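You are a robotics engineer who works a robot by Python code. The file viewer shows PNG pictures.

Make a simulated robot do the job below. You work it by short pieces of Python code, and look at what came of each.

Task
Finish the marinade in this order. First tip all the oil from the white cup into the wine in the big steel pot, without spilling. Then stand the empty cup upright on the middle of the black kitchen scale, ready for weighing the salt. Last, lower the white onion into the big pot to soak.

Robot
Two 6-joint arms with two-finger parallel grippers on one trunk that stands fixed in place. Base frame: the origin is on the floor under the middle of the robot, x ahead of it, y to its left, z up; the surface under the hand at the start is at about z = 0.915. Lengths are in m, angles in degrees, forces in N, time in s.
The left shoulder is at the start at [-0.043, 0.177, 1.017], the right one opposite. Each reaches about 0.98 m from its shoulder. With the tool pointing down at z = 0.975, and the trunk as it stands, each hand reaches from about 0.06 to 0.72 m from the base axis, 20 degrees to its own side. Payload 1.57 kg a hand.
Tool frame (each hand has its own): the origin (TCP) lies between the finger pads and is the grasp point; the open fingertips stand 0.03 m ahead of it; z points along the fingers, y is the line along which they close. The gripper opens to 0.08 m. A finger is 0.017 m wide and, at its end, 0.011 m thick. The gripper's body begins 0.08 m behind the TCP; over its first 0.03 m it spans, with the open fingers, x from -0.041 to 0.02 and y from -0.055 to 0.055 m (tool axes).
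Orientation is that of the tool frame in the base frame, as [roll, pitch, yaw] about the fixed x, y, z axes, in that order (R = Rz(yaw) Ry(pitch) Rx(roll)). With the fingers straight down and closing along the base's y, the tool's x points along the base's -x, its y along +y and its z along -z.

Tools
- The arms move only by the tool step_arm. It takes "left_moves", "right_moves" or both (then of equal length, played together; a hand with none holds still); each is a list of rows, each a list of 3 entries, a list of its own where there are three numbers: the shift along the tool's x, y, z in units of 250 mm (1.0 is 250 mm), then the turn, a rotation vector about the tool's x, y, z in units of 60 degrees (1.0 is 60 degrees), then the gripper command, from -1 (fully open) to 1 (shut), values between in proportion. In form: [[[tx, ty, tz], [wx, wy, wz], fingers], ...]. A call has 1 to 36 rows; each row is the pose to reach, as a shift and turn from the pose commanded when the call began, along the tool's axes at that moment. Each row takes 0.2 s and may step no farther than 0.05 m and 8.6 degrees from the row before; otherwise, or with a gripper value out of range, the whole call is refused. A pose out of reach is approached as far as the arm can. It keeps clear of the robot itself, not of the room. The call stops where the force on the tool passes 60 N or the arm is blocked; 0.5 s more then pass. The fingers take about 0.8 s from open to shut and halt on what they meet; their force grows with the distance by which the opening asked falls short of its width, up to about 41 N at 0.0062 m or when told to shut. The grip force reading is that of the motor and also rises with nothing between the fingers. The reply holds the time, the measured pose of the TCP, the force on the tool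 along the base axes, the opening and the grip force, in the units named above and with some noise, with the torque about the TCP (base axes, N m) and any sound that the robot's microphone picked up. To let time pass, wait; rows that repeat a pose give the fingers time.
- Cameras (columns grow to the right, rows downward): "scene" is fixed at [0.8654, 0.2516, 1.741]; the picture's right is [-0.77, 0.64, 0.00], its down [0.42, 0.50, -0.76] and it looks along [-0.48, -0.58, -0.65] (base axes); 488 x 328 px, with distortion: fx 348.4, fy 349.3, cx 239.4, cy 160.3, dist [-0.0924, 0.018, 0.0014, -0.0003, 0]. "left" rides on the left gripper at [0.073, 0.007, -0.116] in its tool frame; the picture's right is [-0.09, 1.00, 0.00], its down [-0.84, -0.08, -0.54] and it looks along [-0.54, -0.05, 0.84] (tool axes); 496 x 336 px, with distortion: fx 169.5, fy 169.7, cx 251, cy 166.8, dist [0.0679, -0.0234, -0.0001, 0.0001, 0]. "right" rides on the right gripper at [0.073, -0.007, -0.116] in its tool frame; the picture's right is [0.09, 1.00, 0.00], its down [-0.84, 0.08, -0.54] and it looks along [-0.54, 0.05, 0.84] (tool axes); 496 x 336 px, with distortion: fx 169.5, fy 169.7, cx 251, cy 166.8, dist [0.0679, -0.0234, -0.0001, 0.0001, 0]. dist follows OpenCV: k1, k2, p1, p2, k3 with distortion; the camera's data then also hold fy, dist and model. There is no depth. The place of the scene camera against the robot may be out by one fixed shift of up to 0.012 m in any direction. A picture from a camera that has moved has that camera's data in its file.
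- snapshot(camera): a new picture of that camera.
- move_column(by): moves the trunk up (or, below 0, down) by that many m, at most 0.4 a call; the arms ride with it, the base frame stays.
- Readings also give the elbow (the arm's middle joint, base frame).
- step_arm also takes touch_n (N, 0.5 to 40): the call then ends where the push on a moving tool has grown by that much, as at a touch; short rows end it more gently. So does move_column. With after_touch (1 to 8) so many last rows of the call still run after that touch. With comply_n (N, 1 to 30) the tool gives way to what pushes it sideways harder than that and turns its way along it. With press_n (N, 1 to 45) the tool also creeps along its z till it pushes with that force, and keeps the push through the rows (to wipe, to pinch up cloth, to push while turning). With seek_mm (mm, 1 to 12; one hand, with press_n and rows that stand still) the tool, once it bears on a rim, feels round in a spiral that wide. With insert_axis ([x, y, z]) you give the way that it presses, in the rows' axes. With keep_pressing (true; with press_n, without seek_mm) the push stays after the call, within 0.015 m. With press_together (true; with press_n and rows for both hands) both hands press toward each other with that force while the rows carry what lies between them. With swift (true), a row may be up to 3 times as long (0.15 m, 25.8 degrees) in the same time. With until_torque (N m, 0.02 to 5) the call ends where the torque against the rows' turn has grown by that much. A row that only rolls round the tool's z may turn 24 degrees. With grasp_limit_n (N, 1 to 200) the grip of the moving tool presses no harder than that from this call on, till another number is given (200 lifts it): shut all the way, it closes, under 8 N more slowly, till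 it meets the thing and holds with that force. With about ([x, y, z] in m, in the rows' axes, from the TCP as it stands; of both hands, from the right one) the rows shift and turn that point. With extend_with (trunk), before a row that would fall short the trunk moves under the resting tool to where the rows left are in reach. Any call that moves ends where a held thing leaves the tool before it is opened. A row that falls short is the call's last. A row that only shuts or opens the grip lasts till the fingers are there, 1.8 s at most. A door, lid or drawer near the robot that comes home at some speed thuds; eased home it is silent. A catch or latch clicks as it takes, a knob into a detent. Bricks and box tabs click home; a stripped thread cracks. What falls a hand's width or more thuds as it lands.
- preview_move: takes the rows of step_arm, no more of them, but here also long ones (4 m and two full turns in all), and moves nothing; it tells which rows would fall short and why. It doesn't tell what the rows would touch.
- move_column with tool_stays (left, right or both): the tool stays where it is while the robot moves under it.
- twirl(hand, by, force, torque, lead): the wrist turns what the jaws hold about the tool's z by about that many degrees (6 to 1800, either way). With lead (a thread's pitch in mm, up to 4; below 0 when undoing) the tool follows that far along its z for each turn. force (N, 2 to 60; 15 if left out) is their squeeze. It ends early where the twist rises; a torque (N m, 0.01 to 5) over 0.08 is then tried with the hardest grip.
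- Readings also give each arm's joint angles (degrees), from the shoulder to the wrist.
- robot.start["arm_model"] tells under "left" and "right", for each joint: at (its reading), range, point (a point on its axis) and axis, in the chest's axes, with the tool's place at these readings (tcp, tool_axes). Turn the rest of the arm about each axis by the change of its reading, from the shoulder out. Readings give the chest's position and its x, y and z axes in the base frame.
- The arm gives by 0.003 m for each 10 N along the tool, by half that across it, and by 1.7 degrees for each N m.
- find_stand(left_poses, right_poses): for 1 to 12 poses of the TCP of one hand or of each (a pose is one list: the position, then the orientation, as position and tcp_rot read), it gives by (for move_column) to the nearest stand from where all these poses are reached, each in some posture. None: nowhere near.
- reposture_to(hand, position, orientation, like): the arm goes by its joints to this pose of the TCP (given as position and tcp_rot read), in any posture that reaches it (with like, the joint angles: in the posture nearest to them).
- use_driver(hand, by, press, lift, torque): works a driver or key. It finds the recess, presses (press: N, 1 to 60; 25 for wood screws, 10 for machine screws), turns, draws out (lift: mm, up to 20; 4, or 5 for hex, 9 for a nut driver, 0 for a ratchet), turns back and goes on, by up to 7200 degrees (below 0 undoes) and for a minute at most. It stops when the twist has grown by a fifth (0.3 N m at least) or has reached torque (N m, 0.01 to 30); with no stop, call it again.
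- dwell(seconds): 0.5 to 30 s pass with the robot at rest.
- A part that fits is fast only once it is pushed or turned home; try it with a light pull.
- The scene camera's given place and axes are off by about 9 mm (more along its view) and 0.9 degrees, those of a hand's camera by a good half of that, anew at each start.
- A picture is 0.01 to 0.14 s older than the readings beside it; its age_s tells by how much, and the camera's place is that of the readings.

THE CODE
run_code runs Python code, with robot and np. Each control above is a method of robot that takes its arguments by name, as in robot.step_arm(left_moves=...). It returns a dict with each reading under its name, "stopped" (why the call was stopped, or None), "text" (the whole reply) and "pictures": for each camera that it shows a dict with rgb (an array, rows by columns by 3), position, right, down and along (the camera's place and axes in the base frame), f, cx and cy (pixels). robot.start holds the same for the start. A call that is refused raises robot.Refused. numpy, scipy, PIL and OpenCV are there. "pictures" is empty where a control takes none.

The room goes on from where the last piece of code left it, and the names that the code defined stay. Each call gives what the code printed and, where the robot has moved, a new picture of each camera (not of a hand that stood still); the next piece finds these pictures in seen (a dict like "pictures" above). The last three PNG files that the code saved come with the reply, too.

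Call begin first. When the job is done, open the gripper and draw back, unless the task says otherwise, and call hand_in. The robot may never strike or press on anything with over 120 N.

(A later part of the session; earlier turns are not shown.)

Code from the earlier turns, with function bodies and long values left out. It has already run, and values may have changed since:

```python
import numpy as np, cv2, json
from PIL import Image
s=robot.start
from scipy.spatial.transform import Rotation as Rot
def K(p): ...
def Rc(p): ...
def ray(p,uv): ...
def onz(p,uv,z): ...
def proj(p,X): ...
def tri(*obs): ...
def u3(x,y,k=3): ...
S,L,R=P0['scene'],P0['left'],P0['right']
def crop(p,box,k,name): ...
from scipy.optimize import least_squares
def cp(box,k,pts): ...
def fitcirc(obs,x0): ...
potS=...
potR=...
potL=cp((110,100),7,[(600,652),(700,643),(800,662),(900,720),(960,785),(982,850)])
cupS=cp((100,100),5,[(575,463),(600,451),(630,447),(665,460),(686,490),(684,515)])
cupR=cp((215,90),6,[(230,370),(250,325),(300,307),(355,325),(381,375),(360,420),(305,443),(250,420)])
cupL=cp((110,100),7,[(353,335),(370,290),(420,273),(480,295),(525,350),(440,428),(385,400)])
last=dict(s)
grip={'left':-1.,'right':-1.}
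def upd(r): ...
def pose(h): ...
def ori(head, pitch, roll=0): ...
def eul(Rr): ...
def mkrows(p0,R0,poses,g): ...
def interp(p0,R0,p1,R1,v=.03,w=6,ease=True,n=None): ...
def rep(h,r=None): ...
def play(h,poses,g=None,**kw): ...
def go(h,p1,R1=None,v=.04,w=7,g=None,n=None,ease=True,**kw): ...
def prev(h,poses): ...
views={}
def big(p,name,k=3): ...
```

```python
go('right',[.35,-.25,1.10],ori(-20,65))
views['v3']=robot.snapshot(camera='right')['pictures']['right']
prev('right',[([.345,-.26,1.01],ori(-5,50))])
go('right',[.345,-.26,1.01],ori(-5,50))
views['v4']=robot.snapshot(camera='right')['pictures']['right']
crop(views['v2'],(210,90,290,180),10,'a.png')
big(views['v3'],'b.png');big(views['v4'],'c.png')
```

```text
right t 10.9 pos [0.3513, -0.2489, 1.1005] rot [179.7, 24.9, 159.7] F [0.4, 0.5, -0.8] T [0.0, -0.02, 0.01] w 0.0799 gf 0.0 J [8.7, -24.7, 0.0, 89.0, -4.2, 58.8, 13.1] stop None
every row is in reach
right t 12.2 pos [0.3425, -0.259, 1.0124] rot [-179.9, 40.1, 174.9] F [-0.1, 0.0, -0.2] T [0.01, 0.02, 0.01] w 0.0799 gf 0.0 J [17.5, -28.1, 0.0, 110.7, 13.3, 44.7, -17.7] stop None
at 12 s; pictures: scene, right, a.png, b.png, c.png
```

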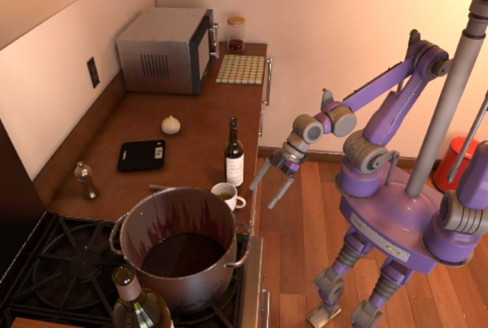

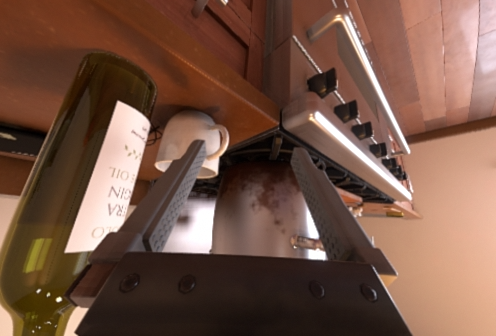

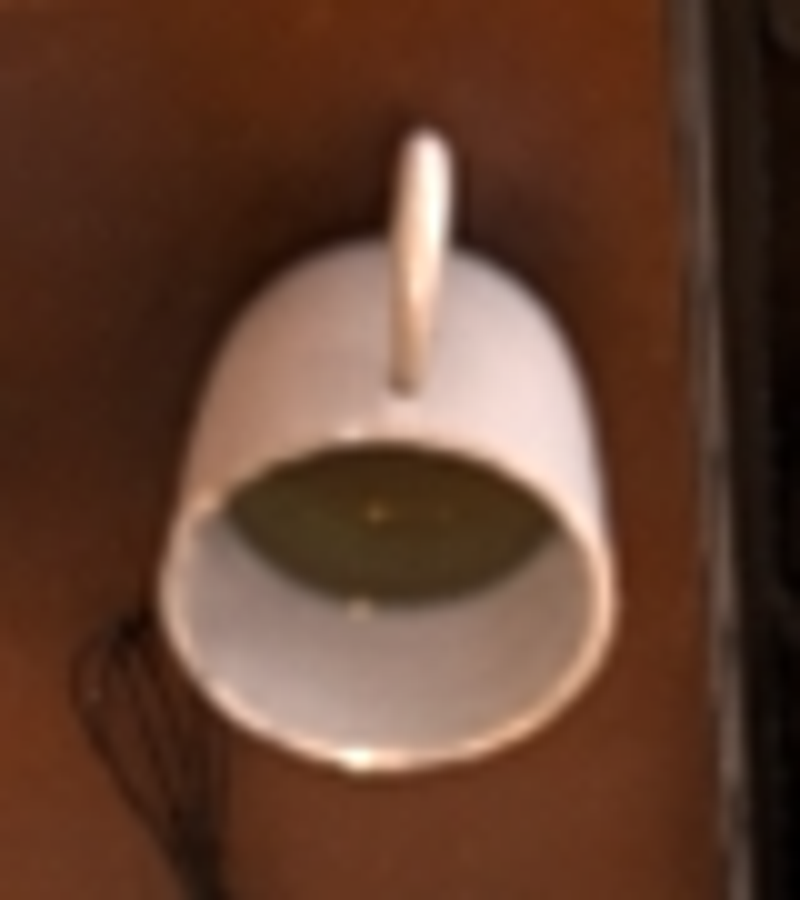

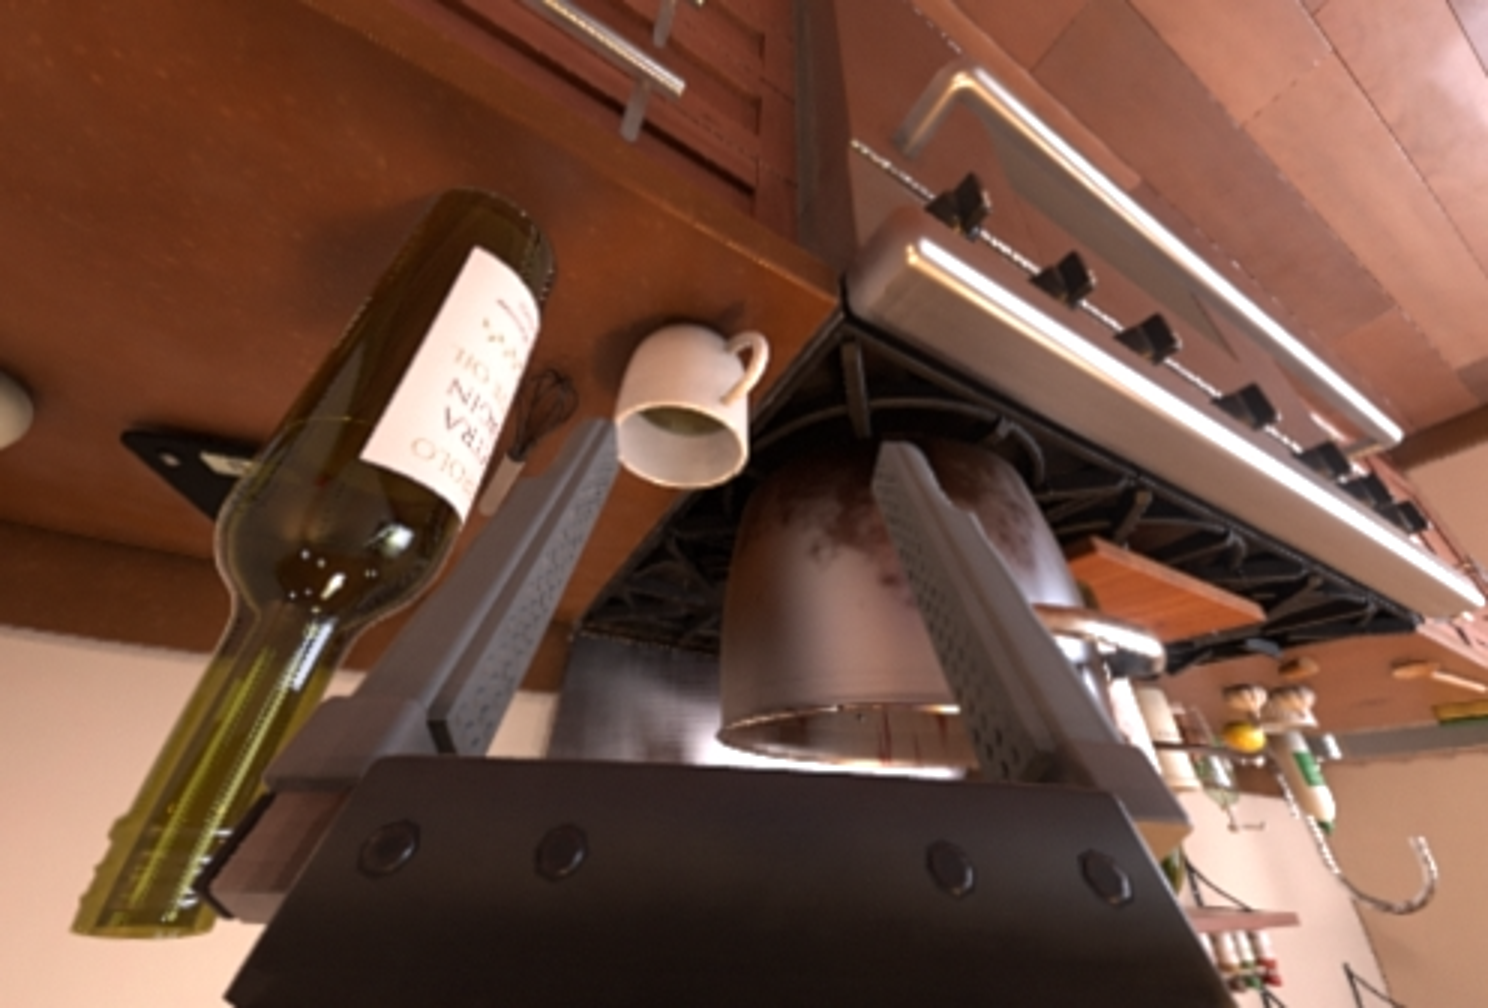

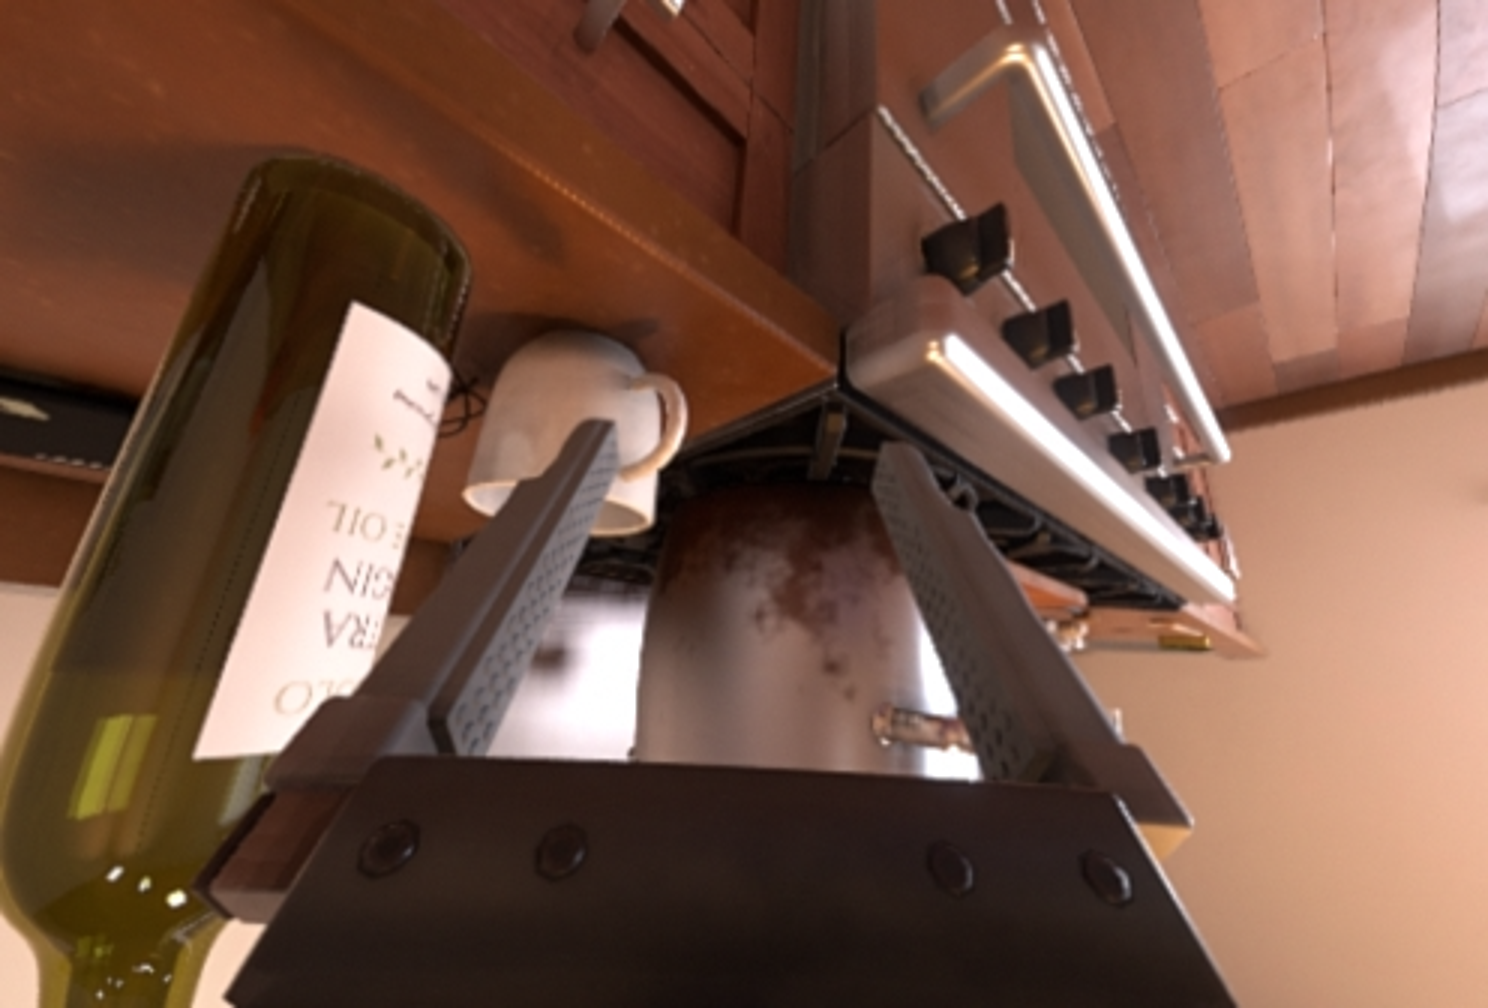

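```python
def side(ps,boxes,k,name):
    ims=[np.array(Image.fromarray(p['rgb'][b[1]:b[3],b[0]:b[2]]).resize(((b[2]-b[0])*k,(b[3]-b[1])*k),Image.BICUBIC)) for p,b in zip(ps,boxes)]
    Image.fromarray(np.hstack(ims)).save(name)
side([S,seen['scene']],[(190,110,270,240)]*2,6,'a.png')
crop(views['v3'],(195,95,270,170),10,'b.png');crop(views['v4'],(145,100,240,190),10,'c.png')
```

```text
at 12 s; pictures: a.png, b.png, c.png
```

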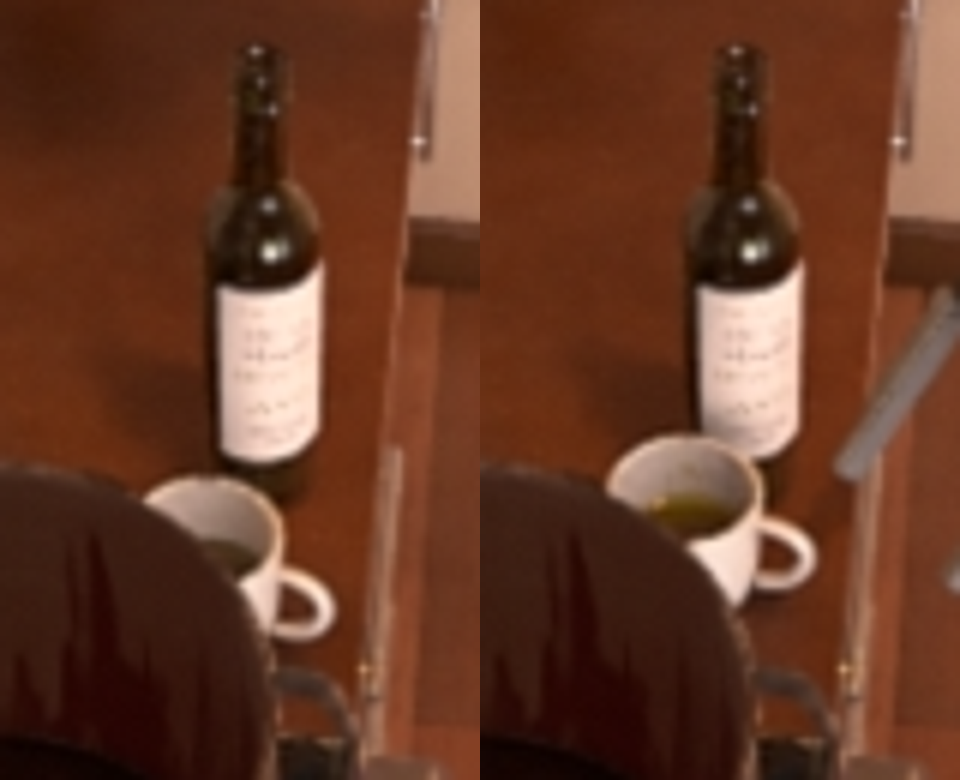

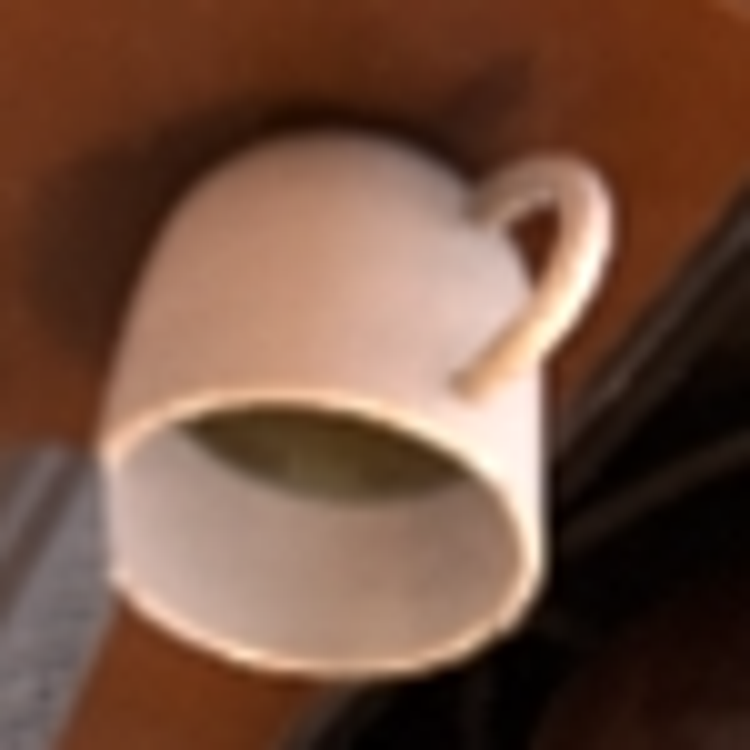

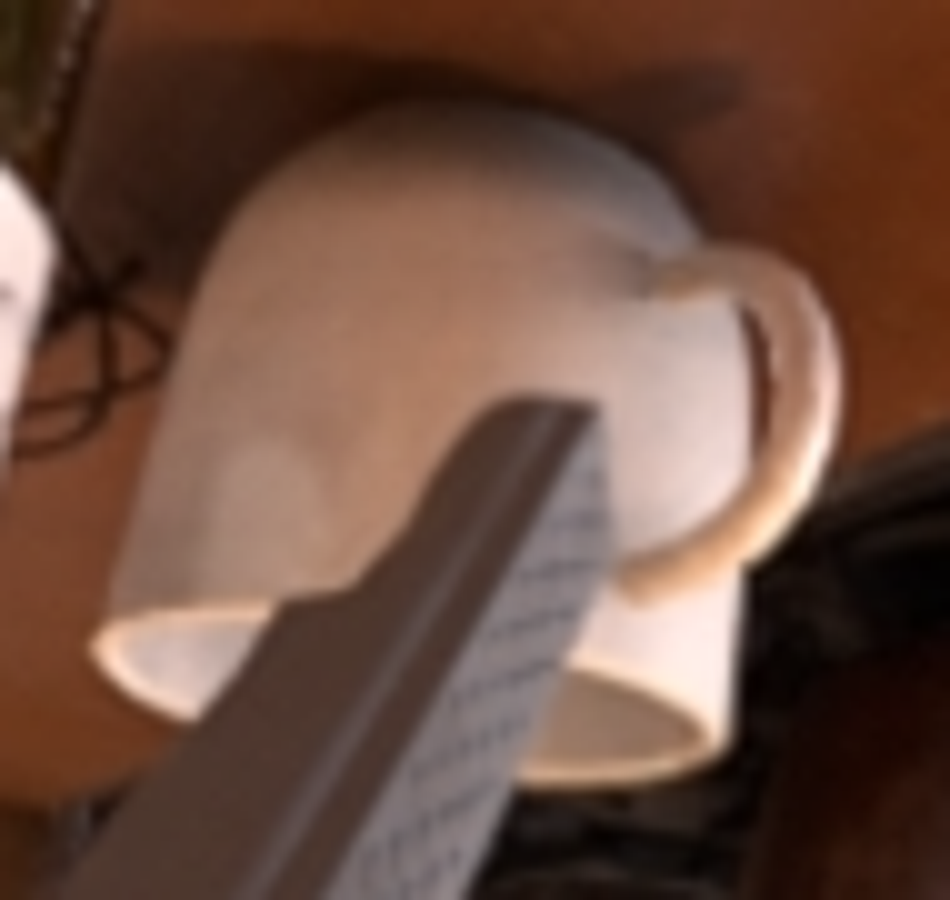

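```python
c1=[u3(*q) for q in [(704,295),(716,262),(752,246),(790,262),(804,295),(790,330),(755,345),(718,328)]]
c2=cp((210,90),10,[(160,585),(195,500),(280,445),(385,428),(500,452),(585,520),(618,605),(580,695),(490,752),(385,772),(280,748),(195,680)])
c3=cp((195,95),10,[(103,450),(160,408),(270,388),(380,403),(480,460),(546,560),(510,630),(430,668),(330,678),(220,650),(120,585)])
c4=cp((145,100),10,[(92,650),(130,615),(230,600),(180,722),(590,652),(690,695),(727,742),(680,775),(600,786),(530,783)])
S2=seen['scene']
cS2=cp((190,110),6,[(x-480,y) for x,y in [(608,485),(630,450),(685,435),(735,452),(764,495),(745,530),(700,541)]])
cS1=cp((190,110),6,[(145,497),(170,481),(205,476),(250,490),(283,530)])
def fitz(p,pts,z):
    X=np.array([onz(p,uv,z) for uv in pts])
    o=least_squares(lambda x:np.hypot(X[:,0]-x[0],X[:,1]-x[1])-x[2],[X[:,0].mean(),X[:,1].mean(),.04]);return o.x,round(np.abs(o.fun).max(),4)
for z in (.985,.995):
  for n,p,c in [('R0',R,cupR),('v1',views['v1'],c1),('v2',views['v2'],c2),('v3',views['v3'],c3),('v4',views['v4'],c4),('S0',S,cS1),('S2',S2,cS2)]:
    print(z,n,fitz(p,c,z))
r=upd(robot.dwell(seconds=1));print(r['text'])
S3=robot.snapshot(camera='scene')['pictures']['scene']
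side([S2,S3],[(190,110,270,240)]*2,6,'a.png')
```

```text
0.985 R0 (array([ 0.4581, -0.3211,  0.042 ]), np.float64(0.002))
0.985 v1 (array([ 0.4524, -0.3277,  0.0411]), np.float64(0.0006))
0.985 v2 (array([ 0.4541, -0.3306,  0.0409]), np.float64(0.0008))
0.985 v3 (array([ 0.4613, -0.3291,  0.0412]), np.float64(0.0014))
0.985 v4 (array([ 0.471 , -0.3655,  0.0486]), np.float64(0.0029))
0.985 S0 (array([ 0.4527, -0.3173,  0.0397]), np.float64(0.0012))
0.985 S2 (array([ 0.4325, -0.3408,  0.0388]), np.float64(0.0027))
0.995 R0 (array([ 0.4529, -0.3225,  0.0411]), np.float64(0.0019))
0.995 v1 (array([ 0.4498, -0.3235,  0.0401]), np.float64(0.0006))
0.995 v2 (array([ 0.4492, -0.323 ,  0.0391]), np.float64(0.0007))
0.995 v3 (array([ 0.4497, -0.3231,  0.0391]), np.float64(0.0013))
0.995 v4 (array([ 0.4333, -0.3494,  0.0415]), np.float64(0.0024))
0.995 S0 (array([ 0.4582, -0.3098,  0.0391]), np.float64(0.0012))
0.995 S2 (array([ 0.4382, -0.333 ,  0.0383]), np.float64(0.0027))
time_s: 14.6
left_position: [0.2191, 0.3019, 1.3685]
left_tcp_rot: [-179.9, 0.1, -159.7]
left_ft_force: [0.6, 0.1, -0.7]
left_mean force: [0.21, 0.07, -0.18]
left_wrist_torque: [-0.02, -0.01, -0.01]
left_gripper_width: 0.0799
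left_gripper_force: 0.1
left_joint angles: [33.1, -8.8, 0.0, 35.0, 3.8, 84.3, -13.0]
left_elbow: [-0.0457, 0.1485, 1.3624]
right_position: [0.3427, -0.2593, 1.0125]
right_tcp_rot: [-179.9, 39.9, 174.9]
right_ft_force: [0.2, -0.7, 0.2]
right_mean force: [-0.13, -0.08, 0.11]
right_wrist_torque: [-0.03, 0.0, -0.01]
right_gripper_width: 0.0799
right_gripper_force: 0.1
right_joint angles: [17.5, -28.0, 0.0, 110.7, 13.2, 44.8, -17.6]
right_elbow: [-0.1595, -0.1276, 1.3361]
trunk travel left (down, up): [-0.297, 0.031]
chest position: [-0.0714, 0.0003, 1.0195]
chest axes: [[0.993, 0.0, -0.1181], [0.0, 1.0, 0.0], [0.1181, 0.0, 0.993]]
at 15 s; pictures: scene, a.png
```

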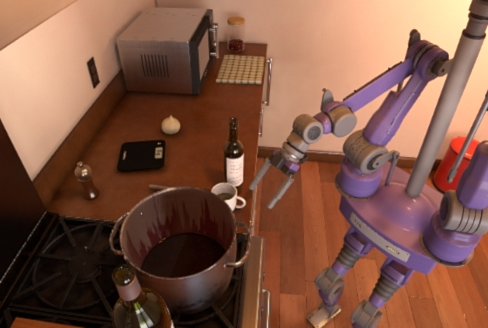

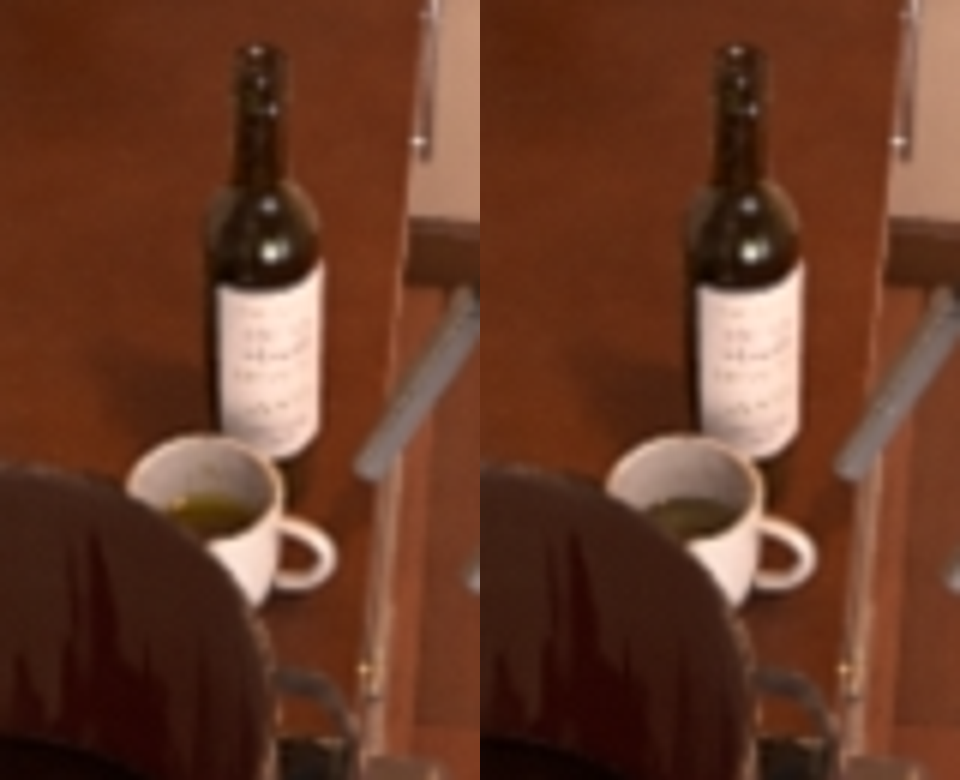

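```python
go('right',[.35,-.24,1.10],ori(-20,65))
views['v5']=robot.snapshot(camera='right')['pictures']['right']
go('right',[.385,-.26,1.10],ori(-60,70))
views['v6']=robot.snapshot(camera='right')['pictures']['right']
print(proj(views['v5'],[.431,-.347,.96]),proj(views['v6'],[.431,-.347,.96]))
def cropat(p,X,half,k,name):
    u,v=proj(p,X)[0];x0=int(max(0,u-half));y0=int(max(0,v-half));box=(x0,y0,min(x0+2*half,p['rgb'].shape[1]),min(y0+2*half,p['rgb'].shape[0]));crop(p,box,k,name);return box
b5=cropat(views['v5'],[.425,-.335,.96],45,10,'a.png');b6=cropat(views['v6'],[.425,-.335,.96],45,10,'b.png');print(b5,b6)
```

```text
right t 16.0 pos [0.3492, -0.2395, 1.0988] rot [-179.8, 25.0, 160.2] F [0.3, -0.2, 0.1] T [0.01, 0.02, 0.02] w 0.0799 gf 0.0 J [6.8, -25.0, 0.0, 89.1, -5.8, 59.1, 15.1] stop None
right t 18.2 pos [0.3852, -0.2607, 1.0993] rot [179.9, 20.1, 119.8] F [0.1, 0.7, -0.6] T [-0.02, -0.02, -0.06] w 0.0799 gf 0.1 J [3.0, -10.4, 0.0, 90.8, -17.2, 72.7, 60.8] stop None
[[208.0526 130.4314]] [[246.3532 135.5265]]
(167, 81, 257, 171) (202, 84, 292, 174)
at 18 s; pictures: scene, right, a.png, b.png
```

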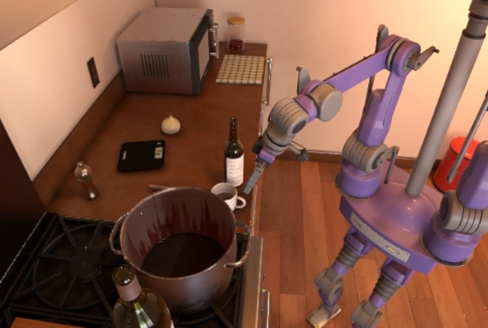

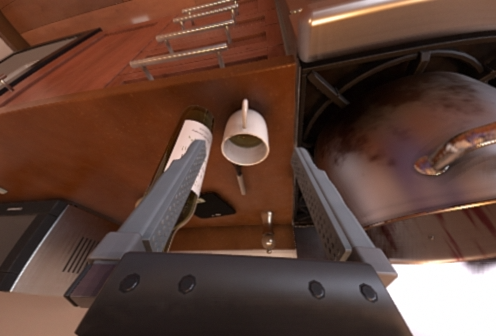

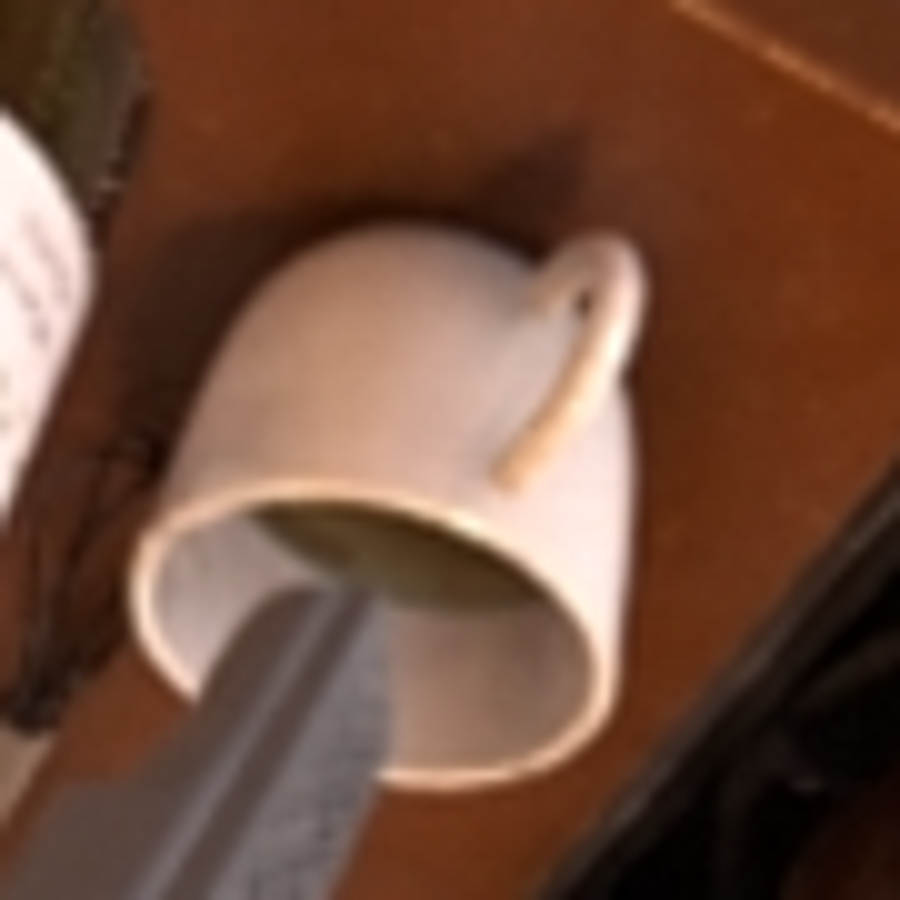

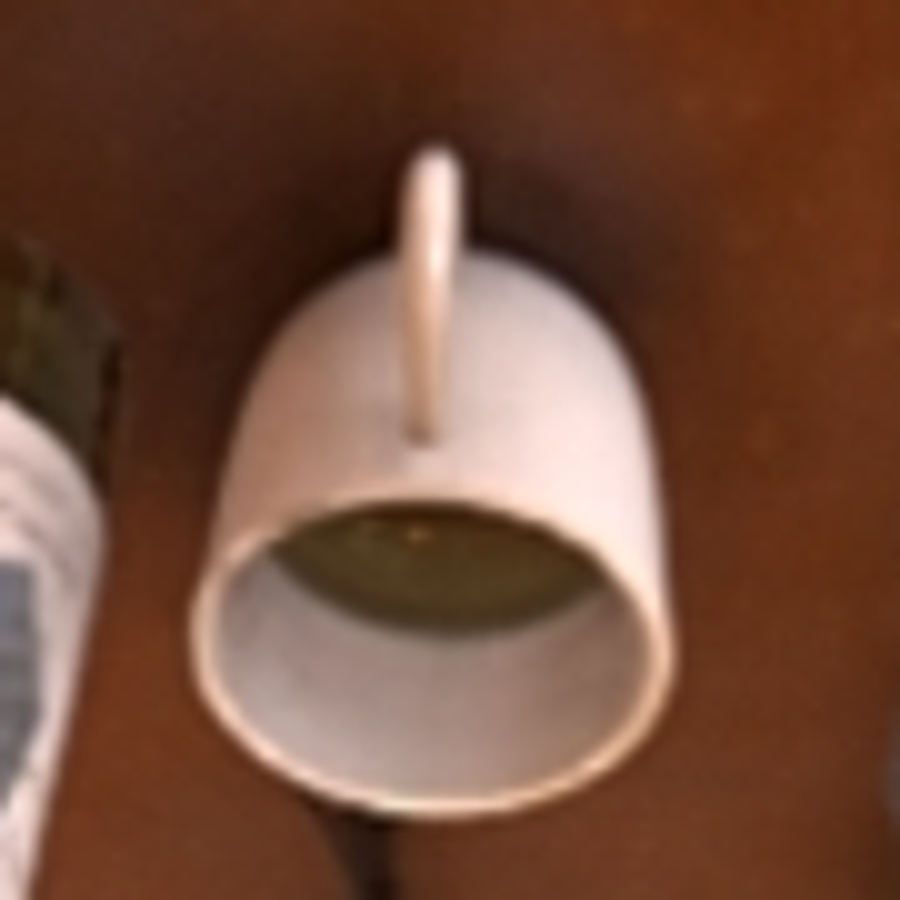

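```python
c5=cp(b5,10,[(133,590),(160,525),(240,485),(340,480),(450,508),(550,565),(605,635),(616,695),(580,755),(500,787),(420,788),(160,665)])
c6=cp(b6,10,[(190,640),(220,555),(310,500),(420,482),(540,505),(635,570),(678,660),(645,745),(550,803),(435,821),(320,795),(228,730)])
print(fitcirc([(views['v5'],c5),(views['v6'],c6),(views['v4'],c4)],[.43,-.347,.995,.04]))
print(fitcirc([(views['v1'],c1),(views['v2'],c2),(views['v3'],c3)],[.43,-.347,.995,.04]))
x,_=fitcirc([(views['v5'],c5),(views['v6'],c6)],[.43,-.347,.995,.04]);print(x)
CUP=x
top=tri((views['v5'],cp(b5,10,[(508,478)])[0]),(views['v6'],cp(b6,10,[(421,432)])[0]),(views['v4'],cp((145,100),10,[(625,590)])[0]));print('top joint',top)
print(np.degrees(np.arctan2(*(top[0][:2]-x[:2])[::-1])))
def onplane(p,uv,P,n):
    o,d=ray(p,uv);return o+d*((P-o)@n)/(d@n)
h4=cp((145,100),10,[(625,590),(700,560),(770,510),(803,430),(805,350),(770,285),(720,270),(660,280)])
h5=cp(b5,10,[(508,478),(560,425),(600,360),(622,295),(605,255),(570,265),(535,300)])
h6=cp(b6,10,[(421,432),(426,340),(432,250),(434,175)])
for hd in (118,122,126):
    hv=np.array([np.cos(np.radians(hd)),np.sin(np.radians(hd)),0]);n=np.array([-hv[1],hv[0],0]);C=np.array([x[0],x[1],0])
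    print(hd)
    for p,hh in ((views['v4'],h4),(views['v5'],h5)):
        X=np.array([onplane(p,uv,C,n) for uv in hh]);print(np.c_[(X-C)@hv,X[:,2]].T)
    print(cp(b6,10,[(434,175)]),proj(views['v6'],C+hv*.068+[0,0,.95]))
print('bottle',tri((views['v3'],u3(142,933)),(R,u3(727,470)),(S,u3(701,358))))
```

```text
(array([ 0.4303, -0.347 ,  0.9959,  0.0398]), np.float64(0.0031176186944967058))
(array([ 0.4497, -0.3233,  0.9948,  0.0394]), np.float64(0.0016479670743102665))
[ 0.4296 -0.3457  0.9969  0.0392]
top joint (array([ 0.4069, -0.3154,  0.9853]), [0.0013, 0.0004, 0.0015])
126.96746254168407
118
[[0.0294 0.0413 0.0515 0.0553 0.0541 0.0471 0.0382 0.0276]
 [0.9825 0.98   0.9748 0.9647 0.9536 0.9429 0.9387 0.9378]]
[[0.0295 0.0421 0.0503 0.0535 0.0465 0.0361 0.0266]
 [0.9757 0.9723 0.9636 0.9509 0.9353 0.9292 0.9307]]
[(244.95, 101.05)] [[250.8749  94.7073]]
122
[[0.0317 0.0443 0.055  0.0589 0.0577 0.0504 0.041  0.0298]
 [0.9836 0.9815 0.9769 0.9672 0.9563 0.9455 0.9409 0.9394]]
[[0.0338 0.0477 0.0567 0.0601 0.0525 0.041  0.0305]
 [0.9802 0.9788 0.9716 0.9599 0.9438 0.936  0.9357]]
[(244.95, 101.05)] [[247.6133  94.3854]]
126
[[0.0346 0.048  0.0593 0.0633 0.0621 0.0544 0.0446 0.0326]
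 [0.9848 0.9833 0.9792 0.97   0.9594 0.9485 0.9434 0.9413]]
[[0.0397 0.0553 0.0652 0.0689 0.0606 0.0479 0.036 ]
 [0.9863 0.9874 0.9821 0.9716 0.9548 0.945  0.9425]]
[(244.95, 101.05)] [[244.3411  94.2793]]
bottle (array([ 0.3567, -0.391 ,  1.1944]), [0.0049, 0.0061, 0.0082])
at 18 s; pictures: none, as the robot has not moved
```

```python
p,Rr=pose('right');v=views['v6']
for q in [(.0085,-.04,.03),(-.0085,-.04,.03),(.0085,.04,.03),(-.0085,.04,.03)]:
    print(q,(proj(v,p+Rr.apply(q))[0]+.5)*3-.5)
HD=125.5;A=48
hv=np.array([np.cos(np.radians(HD)),np.sin(np.radians(HD)),0]);C=np.array([.4298,-.3462,0])
Rg=ori(HD-180,A);zg=Rg.apply([0,0,1])
tip=C+hv*.0495+[0,0,.947];Pg=tip-.03*zg
print(Pg)
prev('right',[(Pg-.06*zg,Rg),(Pg,Rg)])
go('right',Pg-.06*zg,Rg,g=0.25)
views['v7']=robot.snapshot(camera='right')['pictures']['right']
b7=cropat(views['v7'],C+hv*.04+[0,0,.96],60,8,'a.png');print(b7)
```

```text
(0.0085, -0.04, 0.03) [622.056  406.9099]
(-0.0085, -0.04, 0.03) [624.7605 456.6007]
(0.0085, 0.04, 0.03) [881.4219 429.6464]
(-0.0085, 0.04, 0.03) [869.4704 476.8703]
[ 0.3894 -0.2896  0.9693]
every row is in reach
right t 19.9 pos [0.3678, -0.2578, 1.0153] rot [179.8, 42.1, 125.4] F [0.1, 0.3, 0.6] T [0.01, 0.03, 0.02] w 0.0297 gf 0.0 J [-7.3, -13.7, 0.0, 115.4, -40.9, 66.2, 72.8] stop None
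(188, 79, 308, 199)
at 20 s; pictures: scene, right, a.png
```

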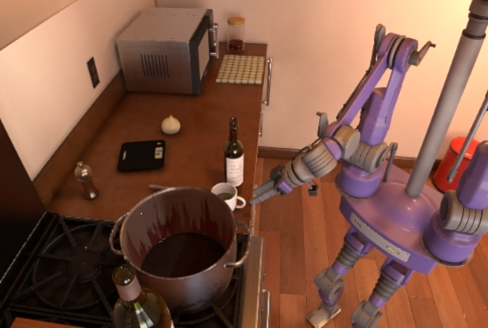

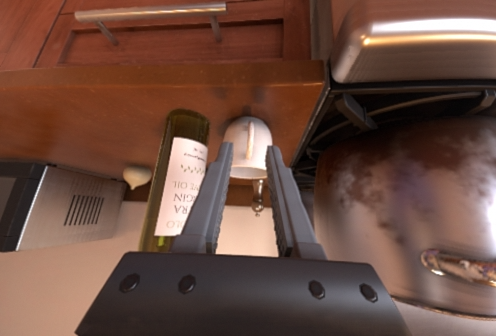

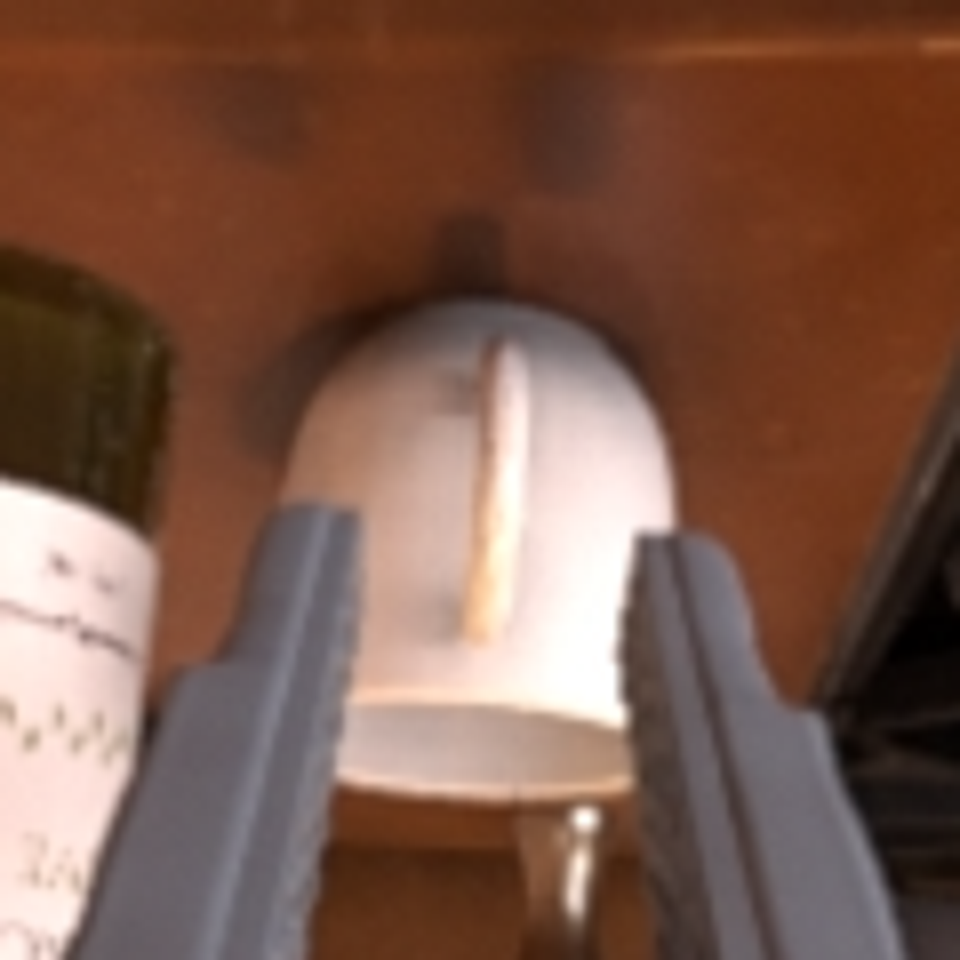

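```python
v=views['v7'];p,Rr=pose('right')
def tipsolve(uvL,uvR,w):
    f=lambda x:np.r_[proj(v,p+Rr.apply([x[0],x[1]-w/2,x[2]]))[0]-uvL,proj(v,p+Rr.apply([x[0],x[1]+w/2,x[2]]))[0]-uvR]
    o=least_squares(f,[.008,0,.03]);return o.x,o.fun
print(tipsolve(u3(612,421),u3(884,443),.0799))
print(tipsolve(u3(619,465),u3(872,486),.0799))
print(tipsolve(*cp(b7,8,[(360,511),(637,533)]),.0297))
print('pad base',tipsolve(u3(443,718),u3(1033,750),.0799))
def overlay(p,box,k,curves,name):
    x0,y0,x1,y1=box
    im=np.array(Image.fromarray(p['rgb'][y0:y1,x0:x1]).resize(((x1-x0)*k,(y1-y0)*k),Image.BICUBIC))
    for X,col in curves:
        uv=(proj(p,np.array(X))-[x0,y0]+.5)*k-.5
        for a in uv: cv2.circle(im,(int(a[0]),int(a[1])),2,col,-1)
    Image.fromarray(im).save(name)
th=np.linspace(0,2*np.pi,60)
def circ(c,r): return np.array(c)+np.c_[r*np.cos(th),r*np.sin(th),0*th]
t2=np.linspace(-np.pi/2,np.pi/2,25)
hand=np.array([C+hv*(.038+.027*np.cos(t))+[0,0,.963+.022*np.sin(t)] for t in t2])
cur=[(circ(C+[0,0,.996],.0396),(0,255,0)),(hand,(0,0,255)),(circ(C+[0,0,.915],.025),(255,255,0))]
overlay(v,b7,8,cur,'a.png');overlay(views['v4'],(145,100,240,190),10,cur,'b.png');overlay(views['v6'],b6,10,cur,'c.png')
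```

```text
(array([ 0.0117, -0.0012,  0.0212]), array([ 0.0219, -0.2409, -0.0203,  0.2483]))
(array([-0.0044, -0.0006,  0.0238]), array([-0.0049,  0.0592,  0.0049, -0.0609]))
(array([ 0.0137, -0.0011,  0.017 ]), array([ 0.0103, -0.1168, -0.01  ,  0.1181]))
pad base (array([ 0.011 , -0.0011, -0.0733]), array([ 0.003 , -0.0862, -0.0069,  0.0913]))
at 20 s; pictures: a.png, b.png, c.png
```

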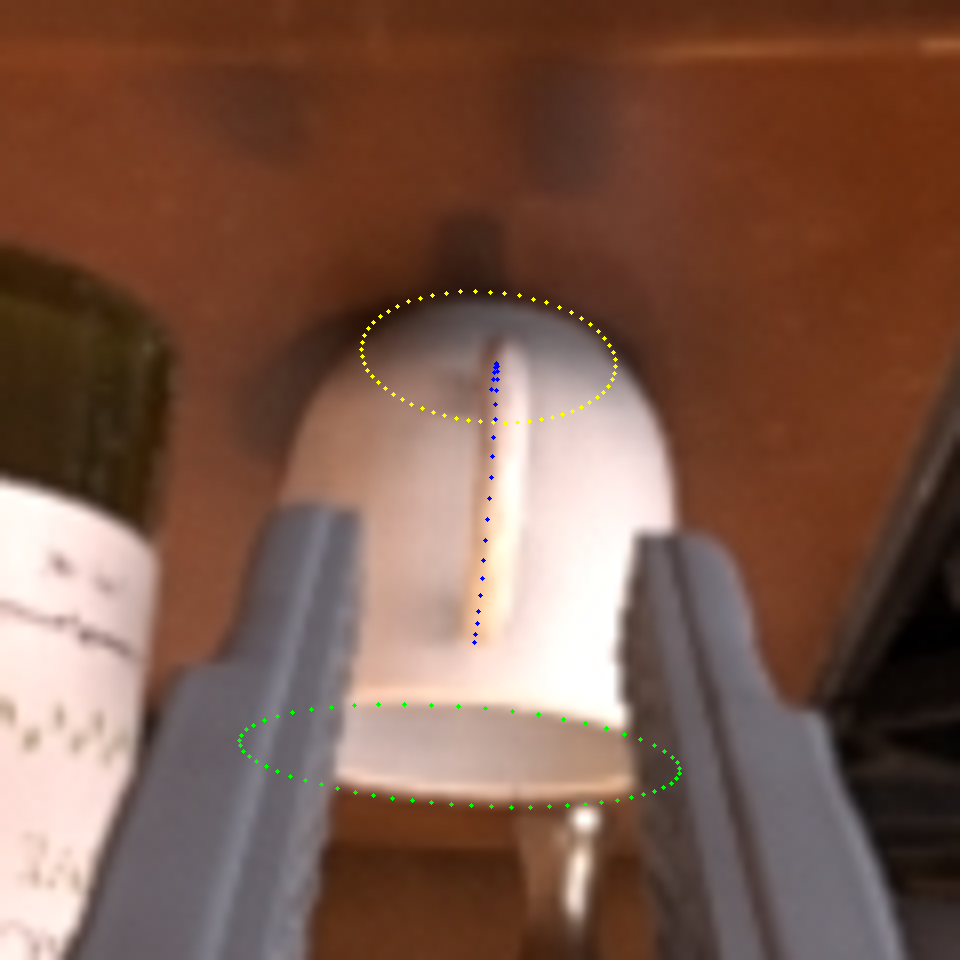

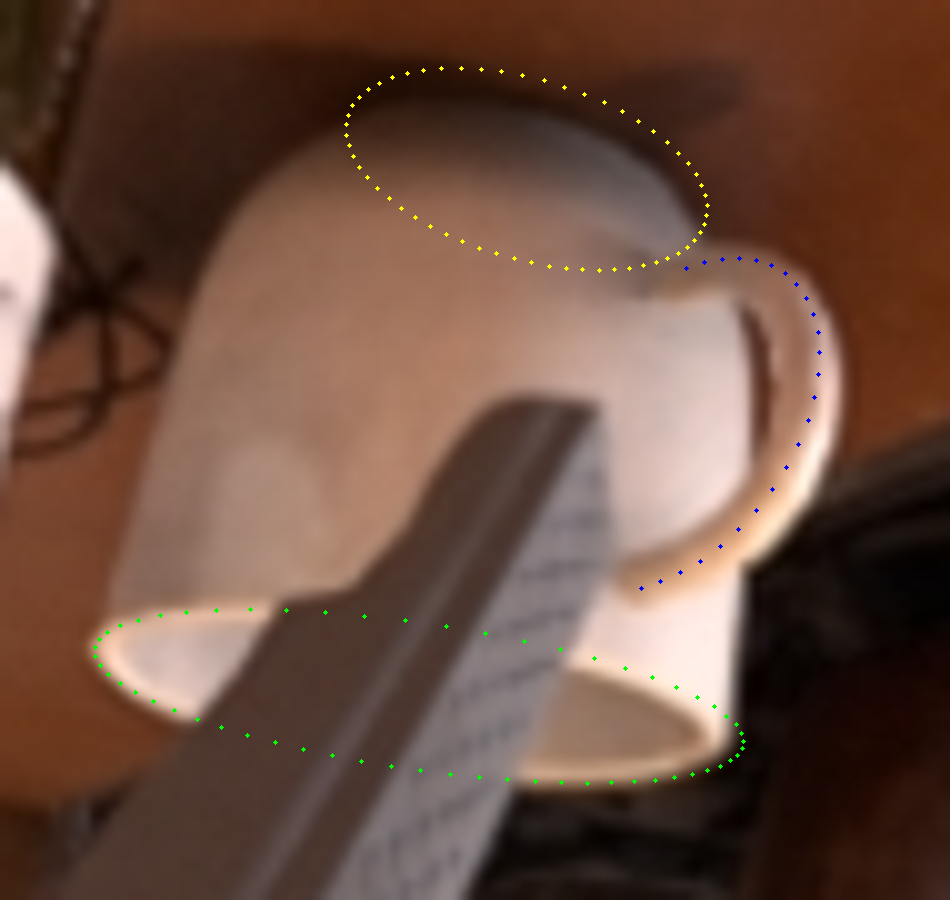

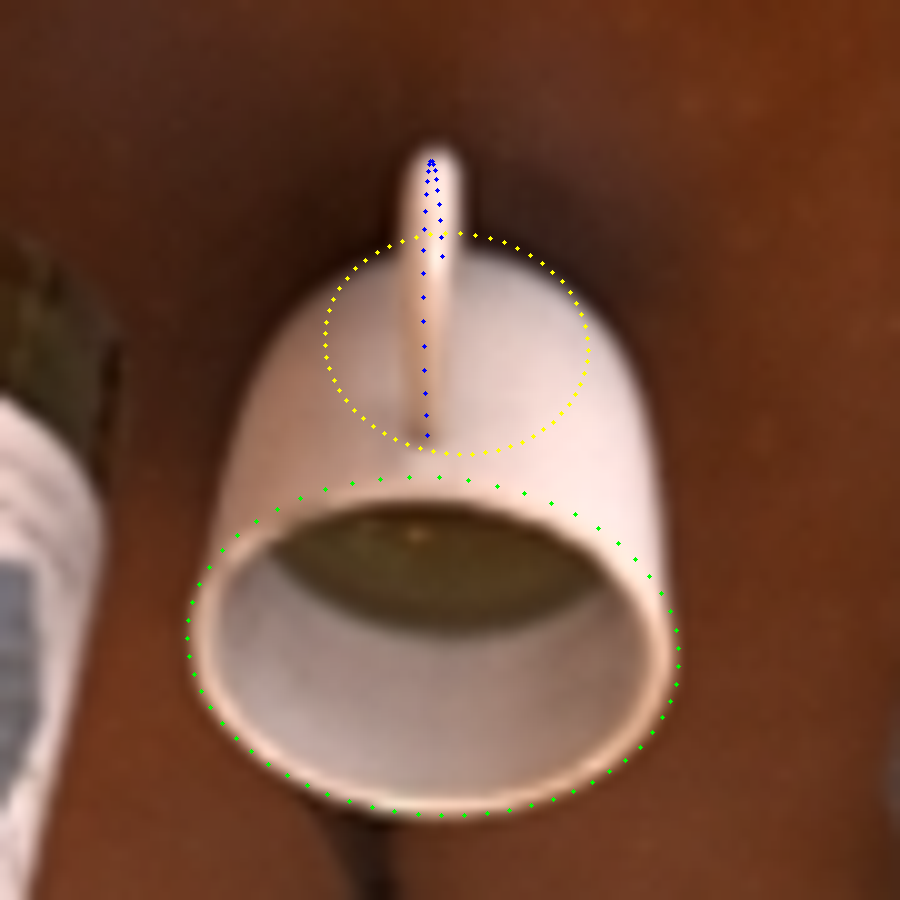

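```python
Rg=ori(125-180,A);zg=Rg.apply([0,0,1]);yg=Rg.apply([0,1,0])
Pg2=Pg+.003*zg+.0015*yg
go('right',Pg2-.02*zg,Rg,v=.015)
go('right',Pg2,Rg,v=.006)
r=upd(robot.dwell(seconds=2));print(r['right_mean force'],r['right_wrist_torque']);F0=np.array(r['right_mean force'])
views['v8']=robot.snapshot(camera='right')['pictures']['right']
overlay(views['v8'],(188,90,308,210),8,cur,'a.png')
crop(robot.snapshot(camera='scene')['pictures']['scene'],(200,160,280,230),10,'b.png')
```

```text
right t 21.2 pos [0.3837, -0.2792, 0.9812] rot [179.9, 41.9, 125.2] F [-0.6, 0.5, 0.4] T [-0.03, 0.01, 0.01] w 0.0297 gf 0.1 J [-3.1, -6.9, 0.0, 123.2, -39.4, 63.9, 69.7] stop None
right t 22.7 pos [0.3913, -0.2905, 0.966] rot [-179.8, 42.0, 124.9] F [-0.1, -0.5, -0.6] T [0.02, -0.01, -0.01] w 0.0297 gf 0.0 J [-1.4, -3.4, 0.0, 126.7, -39.0, 63.1, 68.3] stop None
[0.0, 0.17, 0.18] [0.06, 0.01, 0.01]
at 25 s; pictures: scene, right, a.png, b.png
```

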